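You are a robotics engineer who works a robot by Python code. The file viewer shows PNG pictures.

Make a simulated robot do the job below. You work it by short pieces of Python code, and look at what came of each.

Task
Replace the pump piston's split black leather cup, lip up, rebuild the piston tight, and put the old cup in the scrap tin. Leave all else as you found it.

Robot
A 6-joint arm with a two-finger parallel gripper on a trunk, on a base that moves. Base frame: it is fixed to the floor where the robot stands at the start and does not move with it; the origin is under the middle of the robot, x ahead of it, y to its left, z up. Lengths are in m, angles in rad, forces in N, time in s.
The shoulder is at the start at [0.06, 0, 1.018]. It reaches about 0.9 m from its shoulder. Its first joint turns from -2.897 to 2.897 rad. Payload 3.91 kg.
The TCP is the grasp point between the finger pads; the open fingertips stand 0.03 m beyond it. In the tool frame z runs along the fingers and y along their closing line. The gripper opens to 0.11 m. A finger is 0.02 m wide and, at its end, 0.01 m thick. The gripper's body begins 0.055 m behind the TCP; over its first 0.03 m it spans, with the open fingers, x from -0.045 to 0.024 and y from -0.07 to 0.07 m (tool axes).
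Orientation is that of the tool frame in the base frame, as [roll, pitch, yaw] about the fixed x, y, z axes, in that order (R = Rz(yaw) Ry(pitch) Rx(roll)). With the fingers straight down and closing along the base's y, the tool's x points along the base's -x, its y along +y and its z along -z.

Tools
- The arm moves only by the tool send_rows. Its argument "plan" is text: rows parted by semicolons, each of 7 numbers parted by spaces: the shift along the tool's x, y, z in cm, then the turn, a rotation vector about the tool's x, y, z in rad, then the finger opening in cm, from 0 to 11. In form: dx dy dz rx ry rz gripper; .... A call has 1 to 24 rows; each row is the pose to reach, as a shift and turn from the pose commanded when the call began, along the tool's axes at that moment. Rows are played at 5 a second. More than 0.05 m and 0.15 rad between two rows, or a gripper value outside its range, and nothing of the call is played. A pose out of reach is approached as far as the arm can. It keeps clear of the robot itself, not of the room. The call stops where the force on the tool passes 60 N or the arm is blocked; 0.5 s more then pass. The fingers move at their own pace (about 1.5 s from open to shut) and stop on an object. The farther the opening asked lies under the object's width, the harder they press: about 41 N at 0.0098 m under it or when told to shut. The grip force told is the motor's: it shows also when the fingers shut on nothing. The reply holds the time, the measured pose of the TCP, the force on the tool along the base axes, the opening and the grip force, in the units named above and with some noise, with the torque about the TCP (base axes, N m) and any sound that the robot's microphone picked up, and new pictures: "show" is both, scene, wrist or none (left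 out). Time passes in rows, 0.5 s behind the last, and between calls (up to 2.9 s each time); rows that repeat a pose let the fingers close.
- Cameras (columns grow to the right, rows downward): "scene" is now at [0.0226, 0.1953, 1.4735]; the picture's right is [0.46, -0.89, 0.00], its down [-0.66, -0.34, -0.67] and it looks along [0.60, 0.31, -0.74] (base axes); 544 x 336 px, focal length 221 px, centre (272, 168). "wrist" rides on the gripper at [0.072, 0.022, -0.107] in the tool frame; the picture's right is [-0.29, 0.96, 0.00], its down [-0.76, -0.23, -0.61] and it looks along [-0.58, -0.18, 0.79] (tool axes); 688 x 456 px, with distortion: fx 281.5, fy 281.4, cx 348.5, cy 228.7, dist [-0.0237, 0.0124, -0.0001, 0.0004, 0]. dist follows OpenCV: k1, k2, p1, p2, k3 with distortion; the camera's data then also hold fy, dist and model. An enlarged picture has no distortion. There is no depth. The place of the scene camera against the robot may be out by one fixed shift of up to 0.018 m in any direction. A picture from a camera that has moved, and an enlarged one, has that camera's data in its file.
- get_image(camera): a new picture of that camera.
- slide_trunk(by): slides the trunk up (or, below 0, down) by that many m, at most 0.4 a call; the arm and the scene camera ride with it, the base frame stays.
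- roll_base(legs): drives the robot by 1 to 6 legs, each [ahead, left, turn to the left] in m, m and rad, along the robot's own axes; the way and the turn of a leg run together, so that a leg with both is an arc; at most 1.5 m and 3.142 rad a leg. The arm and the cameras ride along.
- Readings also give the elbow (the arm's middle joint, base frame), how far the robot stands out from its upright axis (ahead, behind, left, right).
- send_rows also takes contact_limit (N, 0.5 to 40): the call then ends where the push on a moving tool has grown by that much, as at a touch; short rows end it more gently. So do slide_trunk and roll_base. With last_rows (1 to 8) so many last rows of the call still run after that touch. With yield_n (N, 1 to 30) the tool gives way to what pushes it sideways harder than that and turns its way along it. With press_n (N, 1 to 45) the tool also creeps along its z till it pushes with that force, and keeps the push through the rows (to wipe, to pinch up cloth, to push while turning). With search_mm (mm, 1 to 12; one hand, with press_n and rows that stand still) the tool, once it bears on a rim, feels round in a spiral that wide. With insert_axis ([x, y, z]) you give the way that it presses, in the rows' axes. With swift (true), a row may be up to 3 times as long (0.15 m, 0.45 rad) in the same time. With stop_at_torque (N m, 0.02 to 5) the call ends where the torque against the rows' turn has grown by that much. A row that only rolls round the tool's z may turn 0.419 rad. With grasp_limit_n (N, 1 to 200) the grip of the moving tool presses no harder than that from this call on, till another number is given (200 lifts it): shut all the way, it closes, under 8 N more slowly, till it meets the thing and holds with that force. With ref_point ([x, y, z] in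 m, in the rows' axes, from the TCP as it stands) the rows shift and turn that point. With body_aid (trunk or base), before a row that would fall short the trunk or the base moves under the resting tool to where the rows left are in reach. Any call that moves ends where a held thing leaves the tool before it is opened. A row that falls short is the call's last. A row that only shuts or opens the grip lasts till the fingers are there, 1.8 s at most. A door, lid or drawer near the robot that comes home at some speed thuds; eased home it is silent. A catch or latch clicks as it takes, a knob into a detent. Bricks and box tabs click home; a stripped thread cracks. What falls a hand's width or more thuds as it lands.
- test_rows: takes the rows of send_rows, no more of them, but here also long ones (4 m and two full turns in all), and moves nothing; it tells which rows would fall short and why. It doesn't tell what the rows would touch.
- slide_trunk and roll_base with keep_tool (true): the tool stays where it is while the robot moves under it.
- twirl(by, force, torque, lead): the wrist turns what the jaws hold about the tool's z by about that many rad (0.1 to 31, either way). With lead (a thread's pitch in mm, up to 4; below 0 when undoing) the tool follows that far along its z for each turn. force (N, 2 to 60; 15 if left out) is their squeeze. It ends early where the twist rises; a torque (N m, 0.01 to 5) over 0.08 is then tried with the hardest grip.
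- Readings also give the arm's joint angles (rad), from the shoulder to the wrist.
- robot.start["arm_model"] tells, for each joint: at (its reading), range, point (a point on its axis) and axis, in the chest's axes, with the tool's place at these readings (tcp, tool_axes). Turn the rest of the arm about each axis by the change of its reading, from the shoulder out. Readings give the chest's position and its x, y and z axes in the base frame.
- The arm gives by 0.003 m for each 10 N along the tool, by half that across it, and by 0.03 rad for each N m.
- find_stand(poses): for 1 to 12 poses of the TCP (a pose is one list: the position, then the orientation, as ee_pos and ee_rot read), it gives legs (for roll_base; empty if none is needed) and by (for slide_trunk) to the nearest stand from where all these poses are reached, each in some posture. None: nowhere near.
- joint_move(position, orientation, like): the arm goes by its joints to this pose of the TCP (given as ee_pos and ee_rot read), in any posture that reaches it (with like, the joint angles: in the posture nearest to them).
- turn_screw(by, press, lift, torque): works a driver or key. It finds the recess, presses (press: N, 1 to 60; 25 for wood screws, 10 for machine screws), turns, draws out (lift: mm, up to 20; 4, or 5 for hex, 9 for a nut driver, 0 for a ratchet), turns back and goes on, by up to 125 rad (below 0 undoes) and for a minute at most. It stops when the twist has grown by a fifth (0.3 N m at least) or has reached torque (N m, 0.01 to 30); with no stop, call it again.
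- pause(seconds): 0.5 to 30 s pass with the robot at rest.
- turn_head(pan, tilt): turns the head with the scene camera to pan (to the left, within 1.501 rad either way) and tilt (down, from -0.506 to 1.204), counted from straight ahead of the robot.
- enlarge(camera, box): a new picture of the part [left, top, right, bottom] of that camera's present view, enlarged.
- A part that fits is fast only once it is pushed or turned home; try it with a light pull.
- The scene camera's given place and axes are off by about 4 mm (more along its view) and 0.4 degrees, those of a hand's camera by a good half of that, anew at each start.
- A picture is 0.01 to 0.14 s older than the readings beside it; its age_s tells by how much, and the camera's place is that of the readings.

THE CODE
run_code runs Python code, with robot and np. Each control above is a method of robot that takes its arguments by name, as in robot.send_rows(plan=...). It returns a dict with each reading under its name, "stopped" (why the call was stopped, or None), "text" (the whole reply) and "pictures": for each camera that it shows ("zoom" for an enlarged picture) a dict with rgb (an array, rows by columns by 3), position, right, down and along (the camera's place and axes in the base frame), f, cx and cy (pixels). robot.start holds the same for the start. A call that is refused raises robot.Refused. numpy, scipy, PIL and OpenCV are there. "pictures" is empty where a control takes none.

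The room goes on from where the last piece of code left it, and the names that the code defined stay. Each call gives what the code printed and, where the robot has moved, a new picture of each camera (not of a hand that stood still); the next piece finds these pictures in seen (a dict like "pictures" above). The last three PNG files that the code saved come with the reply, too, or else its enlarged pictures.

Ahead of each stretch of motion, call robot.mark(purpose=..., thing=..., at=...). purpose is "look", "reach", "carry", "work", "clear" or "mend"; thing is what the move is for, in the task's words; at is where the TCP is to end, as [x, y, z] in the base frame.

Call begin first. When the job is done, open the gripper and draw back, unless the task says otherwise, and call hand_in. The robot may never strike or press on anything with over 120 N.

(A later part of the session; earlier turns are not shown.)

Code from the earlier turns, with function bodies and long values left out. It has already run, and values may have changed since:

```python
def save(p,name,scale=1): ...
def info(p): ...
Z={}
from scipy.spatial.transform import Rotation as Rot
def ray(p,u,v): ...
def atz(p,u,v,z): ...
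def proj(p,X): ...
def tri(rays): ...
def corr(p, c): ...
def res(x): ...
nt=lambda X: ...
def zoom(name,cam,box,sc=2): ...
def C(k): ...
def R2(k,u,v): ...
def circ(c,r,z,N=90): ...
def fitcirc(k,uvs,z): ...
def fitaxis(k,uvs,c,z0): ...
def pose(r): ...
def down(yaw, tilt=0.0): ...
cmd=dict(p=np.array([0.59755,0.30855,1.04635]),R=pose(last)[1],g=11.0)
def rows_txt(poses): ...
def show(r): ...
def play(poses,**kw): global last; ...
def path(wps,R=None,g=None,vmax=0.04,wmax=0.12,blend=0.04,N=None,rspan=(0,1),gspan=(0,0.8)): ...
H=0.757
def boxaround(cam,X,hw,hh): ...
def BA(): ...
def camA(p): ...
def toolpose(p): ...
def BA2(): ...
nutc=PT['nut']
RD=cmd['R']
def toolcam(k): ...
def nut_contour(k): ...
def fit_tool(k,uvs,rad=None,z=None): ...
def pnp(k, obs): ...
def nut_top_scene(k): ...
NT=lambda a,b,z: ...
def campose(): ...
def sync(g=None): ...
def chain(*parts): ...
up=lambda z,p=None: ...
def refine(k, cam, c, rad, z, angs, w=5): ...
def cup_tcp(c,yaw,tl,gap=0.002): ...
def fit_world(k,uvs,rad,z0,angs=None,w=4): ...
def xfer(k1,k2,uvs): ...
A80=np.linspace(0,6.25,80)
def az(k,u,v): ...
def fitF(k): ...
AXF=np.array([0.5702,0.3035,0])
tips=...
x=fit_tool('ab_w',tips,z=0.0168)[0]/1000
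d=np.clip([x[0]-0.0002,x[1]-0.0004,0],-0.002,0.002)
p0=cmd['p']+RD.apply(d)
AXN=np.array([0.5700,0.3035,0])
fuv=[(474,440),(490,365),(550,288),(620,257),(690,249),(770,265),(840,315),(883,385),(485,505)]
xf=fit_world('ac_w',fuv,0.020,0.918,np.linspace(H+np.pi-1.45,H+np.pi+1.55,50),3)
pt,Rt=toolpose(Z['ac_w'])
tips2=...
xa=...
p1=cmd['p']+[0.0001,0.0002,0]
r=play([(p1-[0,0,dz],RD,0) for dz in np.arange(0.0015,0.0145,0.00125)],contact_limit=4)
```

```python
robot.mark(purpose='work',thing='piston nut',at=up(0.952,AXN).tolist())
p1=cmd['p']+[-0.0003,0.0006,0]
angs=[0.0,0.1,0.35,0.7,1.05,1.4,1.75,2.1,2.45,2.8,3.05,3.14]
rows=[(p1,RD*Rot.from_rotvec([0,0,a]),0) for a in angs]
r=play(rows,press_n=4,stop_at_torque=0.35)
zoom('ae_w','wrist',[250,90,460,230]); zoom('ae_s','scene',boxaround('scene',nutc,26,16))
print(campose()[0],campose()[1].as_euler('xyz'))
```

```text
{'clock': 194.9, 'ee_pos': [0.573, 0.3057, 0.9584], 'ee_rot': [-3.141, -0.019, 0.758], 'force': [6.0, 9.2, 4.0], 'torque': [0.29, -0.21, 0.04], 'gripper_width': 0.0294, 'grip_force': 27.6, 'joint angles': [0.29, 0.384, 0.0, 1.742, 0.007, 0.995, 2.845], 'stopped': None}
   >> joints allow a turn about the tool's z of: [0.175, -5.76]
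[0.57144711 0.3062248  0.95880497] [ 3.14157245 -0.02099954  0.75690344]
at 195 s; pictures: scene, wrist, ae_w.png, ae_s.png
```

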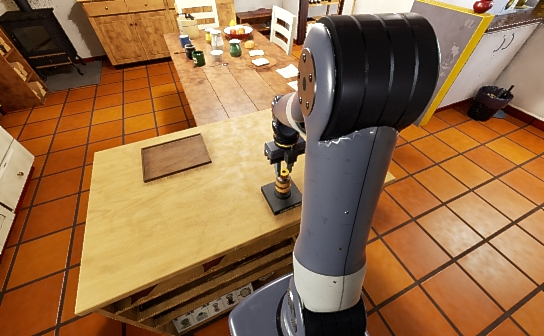

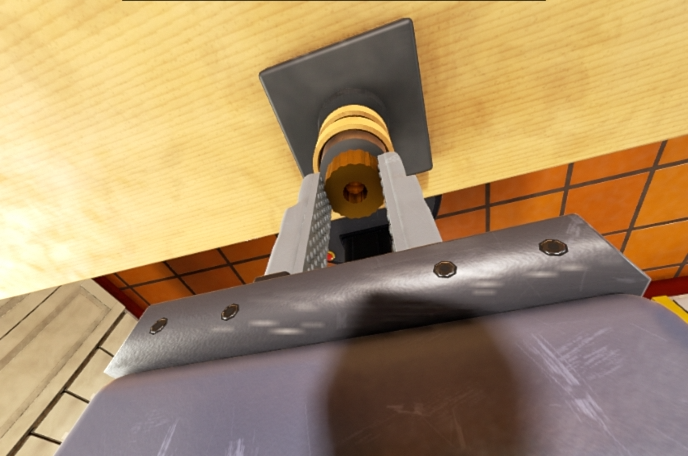

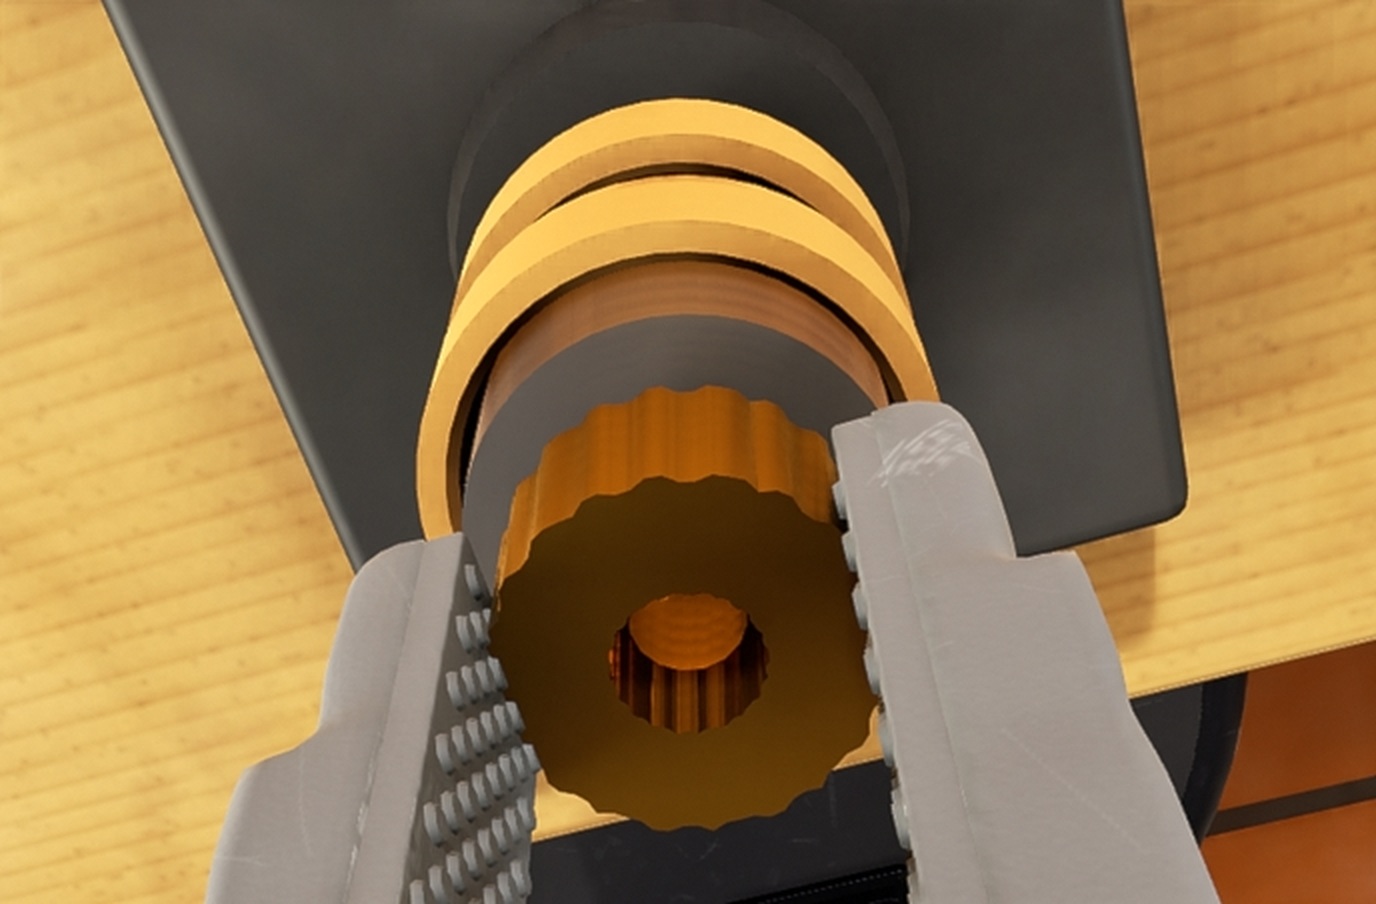

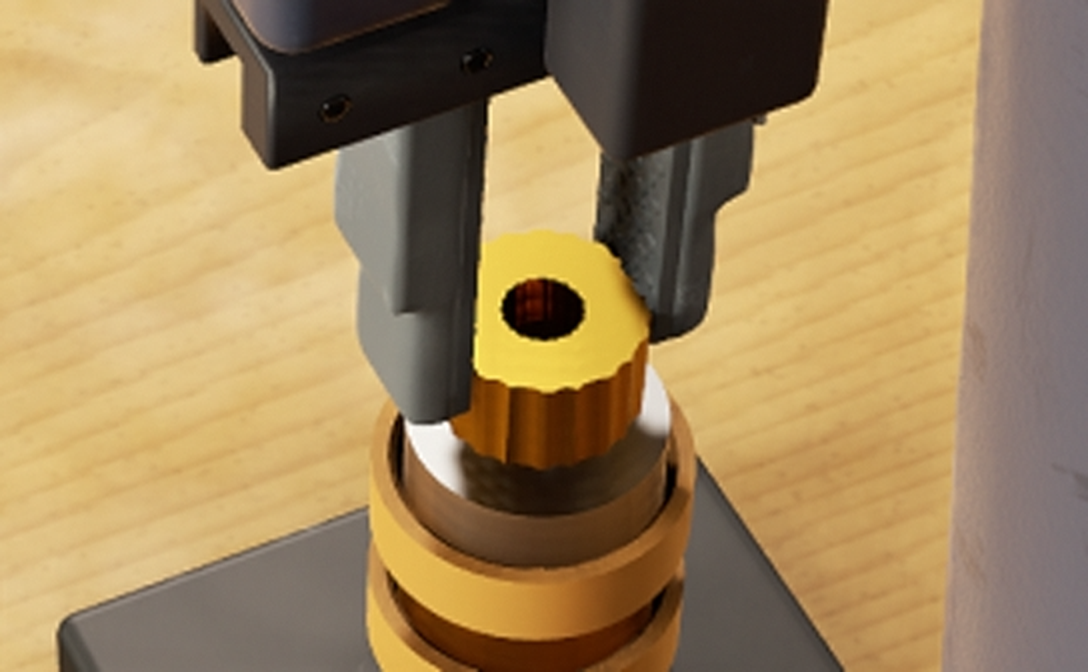

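```python
Rn=RD*Rot.from_rotvec([0,0,3.14])
cmd.update(p=np.array([0.5693,0.3024,0.9580]),R=Rn,g=4.2)
p0=cmd['p'].copy(); p2=np.array([0.5711,0.3044,0.9582])
rows=[(p0,Rn,4.2),(p2,Rn*Rot.from_rotvec([0,0,-0.12]),4.2)]+[(p2,RD*Rot.from_rotvec([0,0,a]),4.2) for a in (2.7,2.3,1.9,1.5,1.1,0.7,0.35,0.1,0.0)]+[(p2,RD,0)]
r=play(rows)
zoom('af_w','wrist',[250,90,460,230]); zoom('af_s','scene',boxaround('scene',nutc,26,16))
print(campose()[0],campose()[1].as_euler('xyz'))
```

```text
{'clock': 199.8, 'ee_pos': [0.5703, 0.3052, 0.9573], 'ee_rot': [-3.14, 0.009, -2.387], 'force': [-1.2, 2.0, 0.8], 'torque': [0.01, 0.0, -0.01], 'gripper_width': 0.0295, 'grip_force': 24.9, 'joint angles': [0.291, 0.389, 0.0, 1.742, 0.003, 1.004, -0.293], 'stopped': None}
   >> joints allow a turn about the tool's z of: [3.316, -2.618]
[0.57117933 0.30503601 0.95699737] [ 3.13952358  0.00882839 -2.38611463]
at 200 s; pictures: scene, wrist, af_w.png, af_s.png
```

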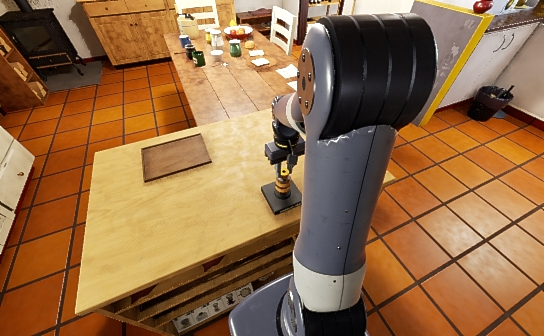

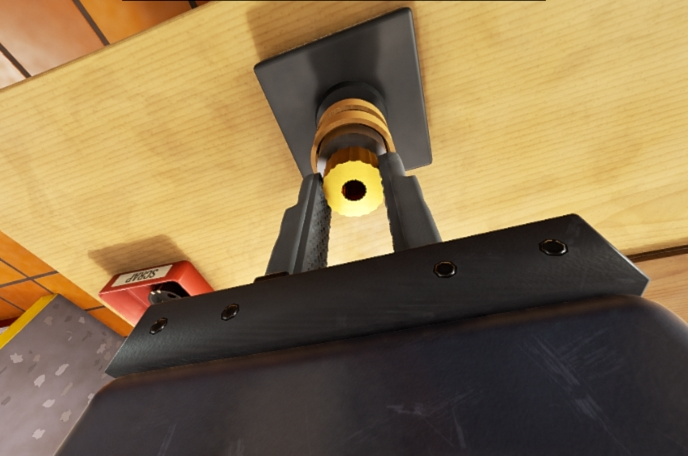

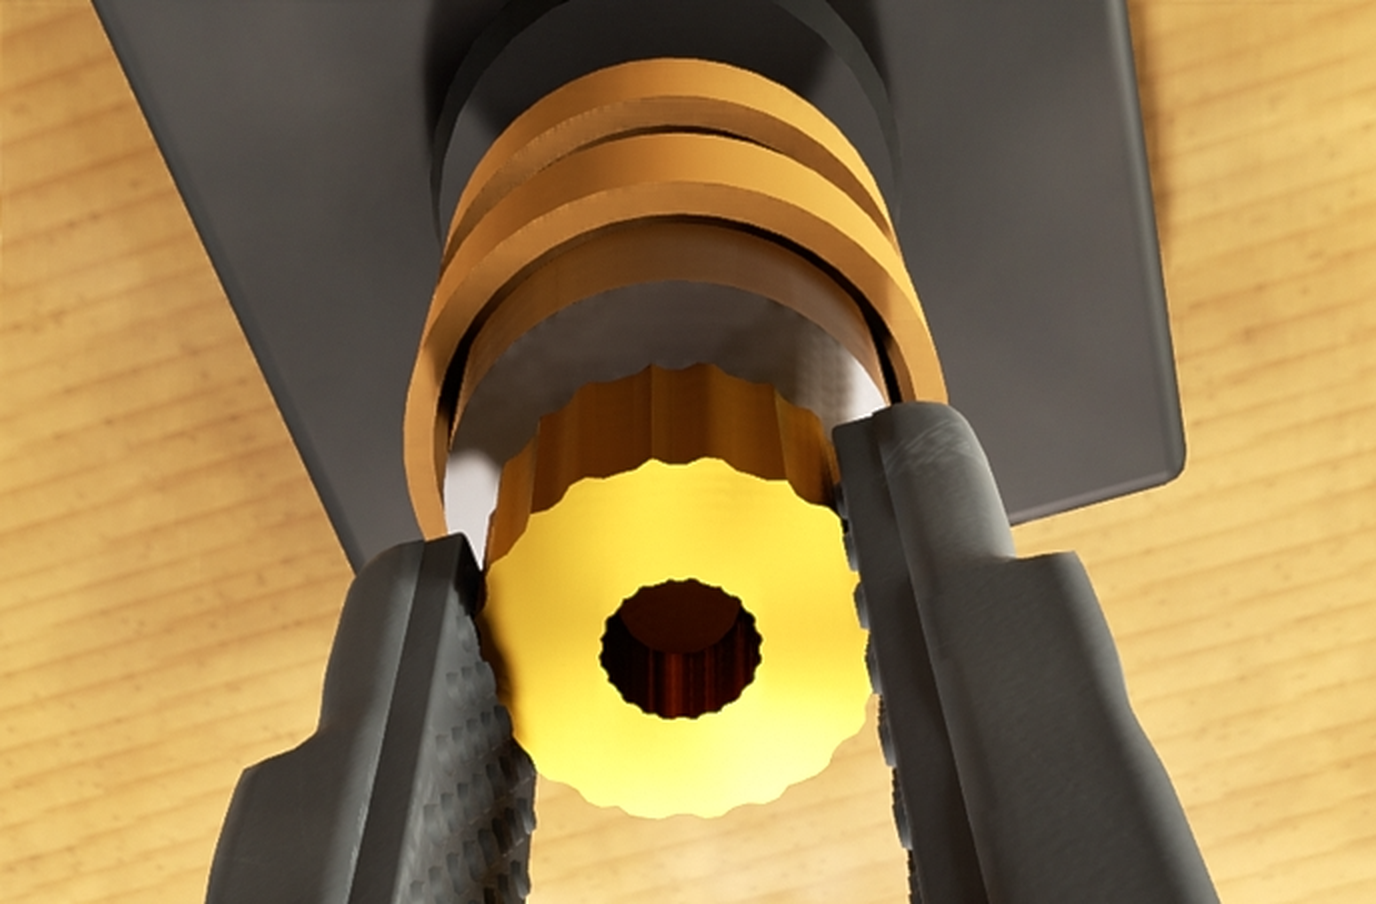

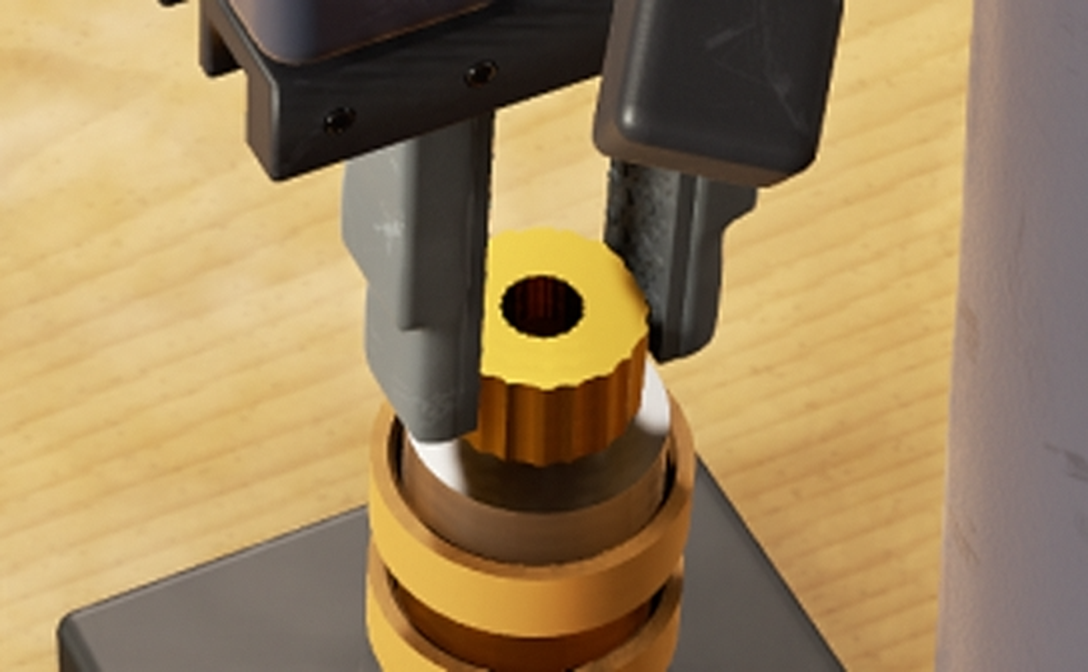

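```python
r=robot.twirl(by=31,force=20,torque=1.0,lead=1.55); last=r; show(r)
zoom('ag_w','wrist',[250,100,460,240]); zoom('ag_s','scene',boxaround('scene',nutc-[0,0,0.01],26,16))
print(campose()[0],campose()[1].as_euler('xyz')); print(nut_top_scene('ag_s'),nut_top_scene('c_s'))
```

```text
{'clock': 257.7, 'ee_pos': [0.5728, 0.3049, 0.9497], 'ee_rot': [-3.139, 0.003, 1.863], 'force': [0.7, 1.0, -0.4], 'torque': [-0.03, -0.02, 0.01], 'gripper_width': 0.0456, 'grip_force': 0.1, 'joint angles': [0.288, 0.41, 0.0, 1.742, -0.003, 0.993, 1.747], 'stopped': 'it turns too hard, or the strokes slip, at about 0.84 N m'}
   >> mean force: [-0.53, -0.32, 0.36]
   >> fingers rolled: 23.387
   >> strokes: 10
   >> stopped: it turns too hard, or the strokes slip, at about 0.84 N m
[0.57063721 0.30310032 0.94999496] [-3.13968814  0.00486579  1.86335901]
(array([0.5664, 0.3153, 0.9354]), array([18.7, 53.9])) (array([0.5699, 0.3035, 0.9348]), array([ 76.4, 100.6]))
at 258 s; pictures: scene, wrist, ag_w.png, ag_s.png
```

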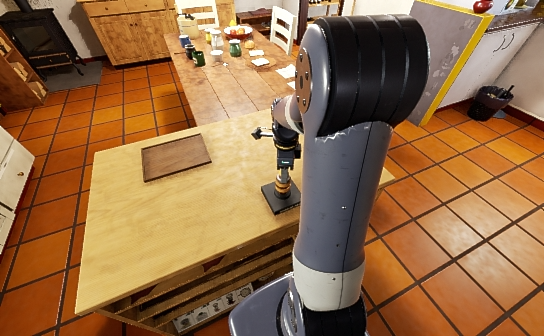

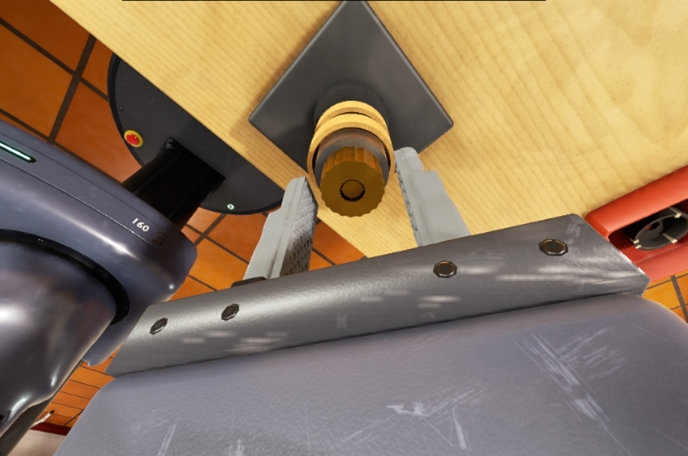

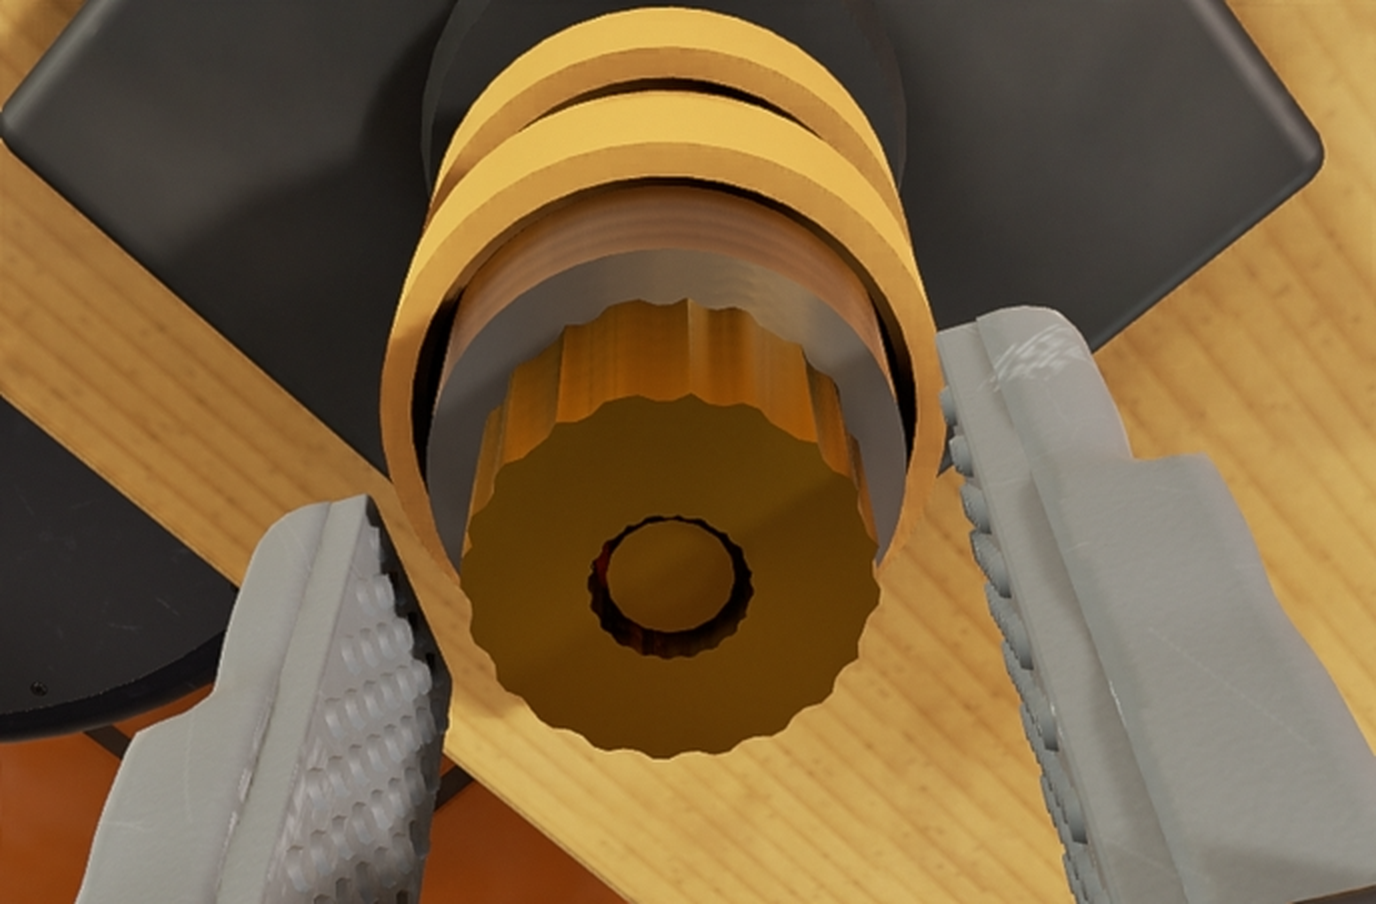

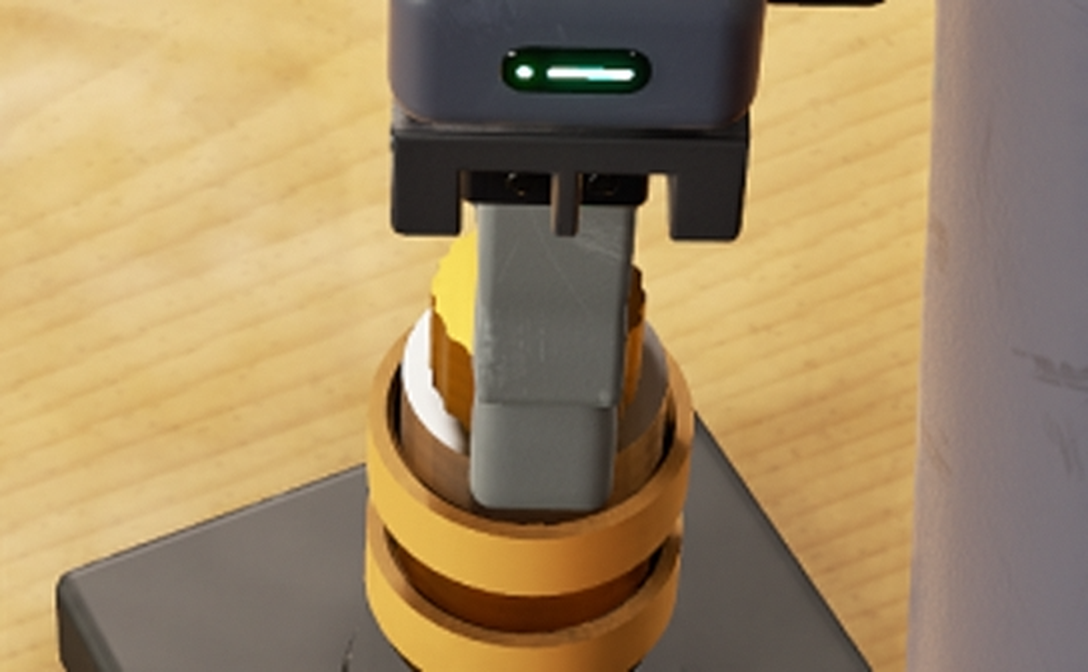

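```python
print(sync(4.56)); p0=cmd['p'].copy()
robot.mark(purpose='clear',thing='pump piston',at=(p0+[0,0,0.12]).tolist())
r=play(path([p0+[0,0,0.12]],None,9.0,vmax=0.03))
zoom('fin_s','scene',boxaround('scene',nutc-[0,0,0.01],26,16)); zoom('fin_s2','scene',[135,120,320,235]); zoom('fin_w','wrist',[400,60,688,260])
print(nut_top_scene('fin_s'),nut_top_scene('c_s'),nut_top_scene('a_s2'))
```

```text
(array([0.5717, 0.304 , 0.9498]), array([-3.1395,  0.0042,  1.8632]))
{'clock': 259.4, 'ee_pos': [0.5696, 0.303, 1.0704], 'ee_rot': [-3.141, 0.005, 1.863], 'force': [0.3, 0.1, 0.0], 'torque': [0.03, 0.01, -0.03], 'gripper_width': 0.0898, 'grip_force': 0.0, 'joint angles': [0.284, 0.241, 0.0, 1.55, -0.003, 1.349, 1.749], 'stopped': None}
   >> joints allow a turn about the tool's z of: [1.222, -4.712]
(array([0.5698, 0.3037, 0.9347]), array([ 76. , 102.5])) (array([0.5699, 0.3035, 0.9348]), array([ 76.4, 100.6])) (array([0.5699, 0.3036, 0.9346]), array([ 76.5, 102.7]))
at 259 s; pictures: scene, wrist, fin_s.png, fin_s2.png, fin_w.png
```

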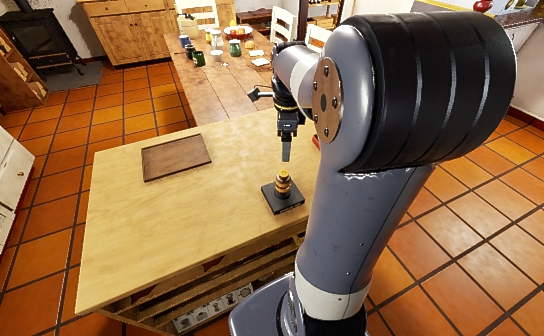

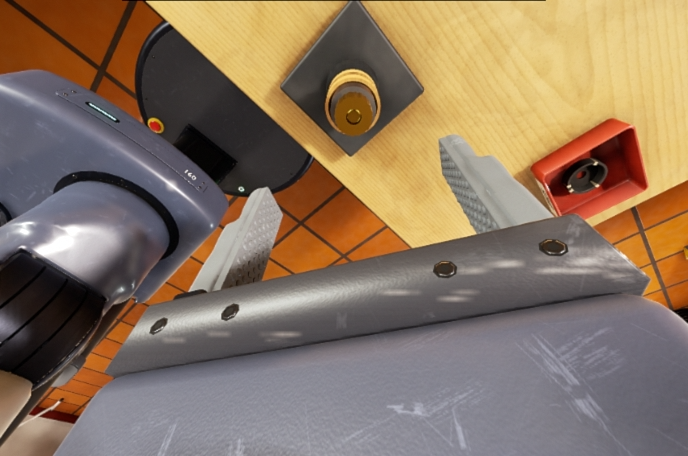

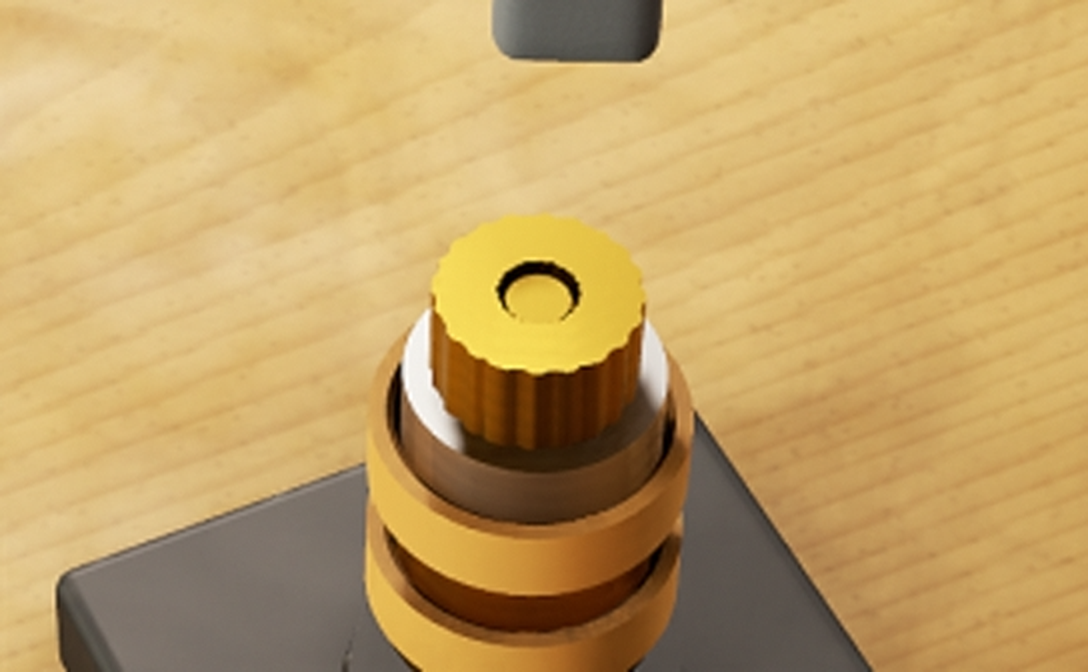

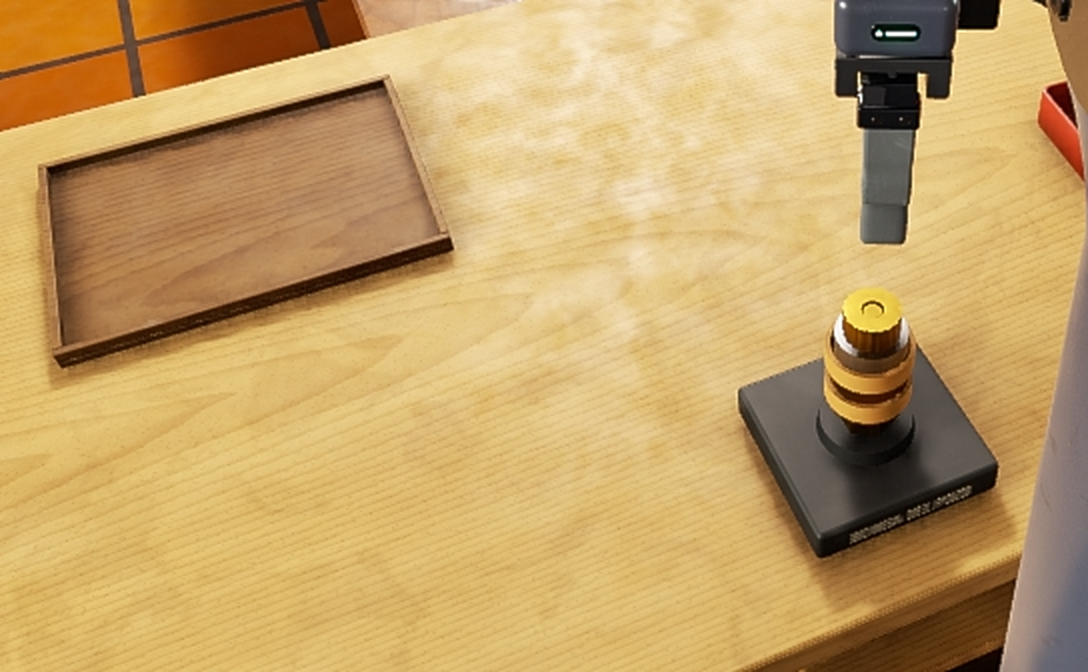

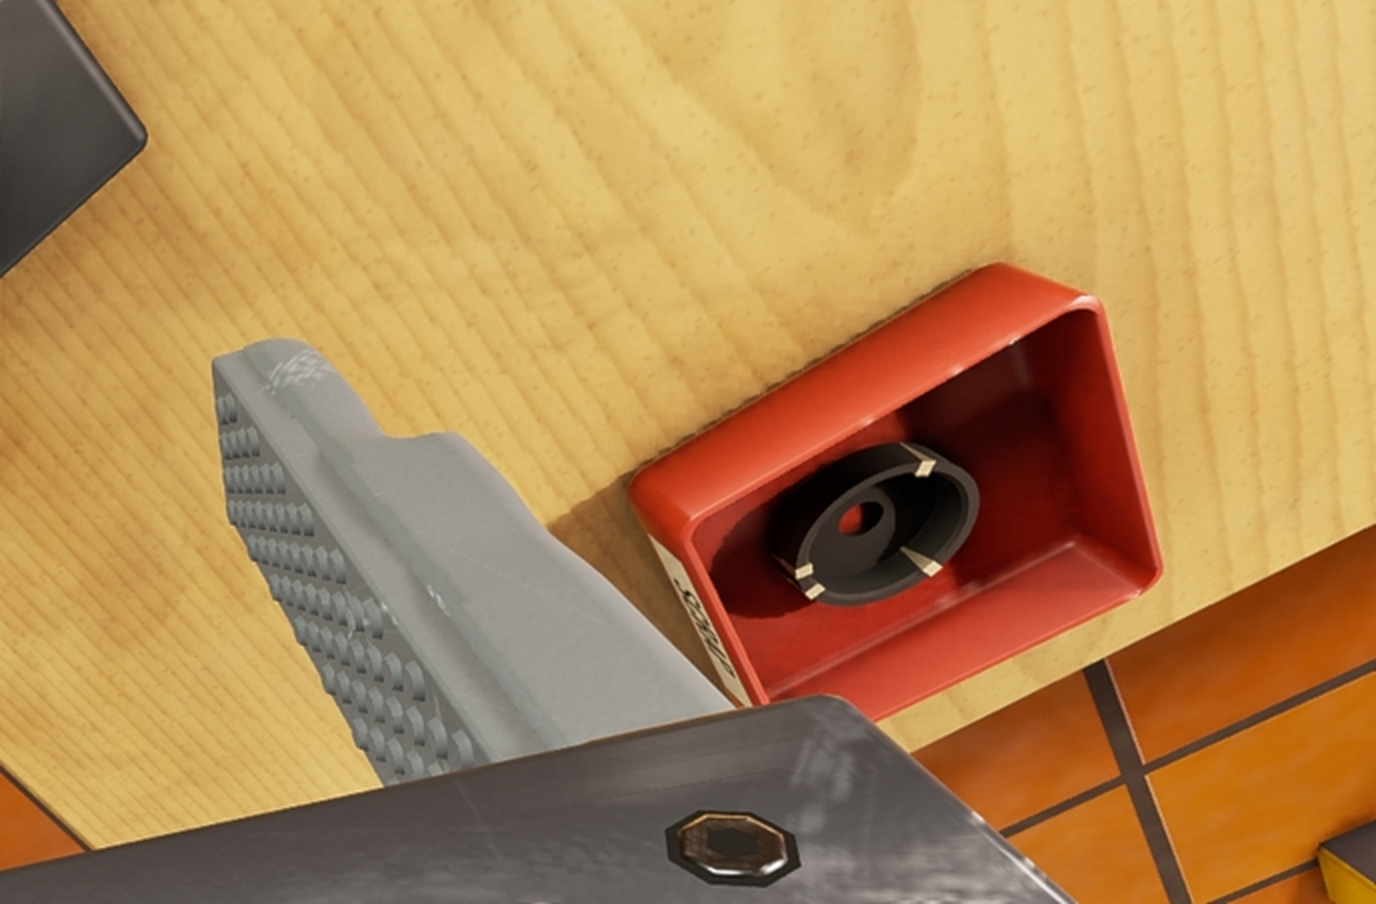

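Request:
hand_in()

```text
Handed in.
```

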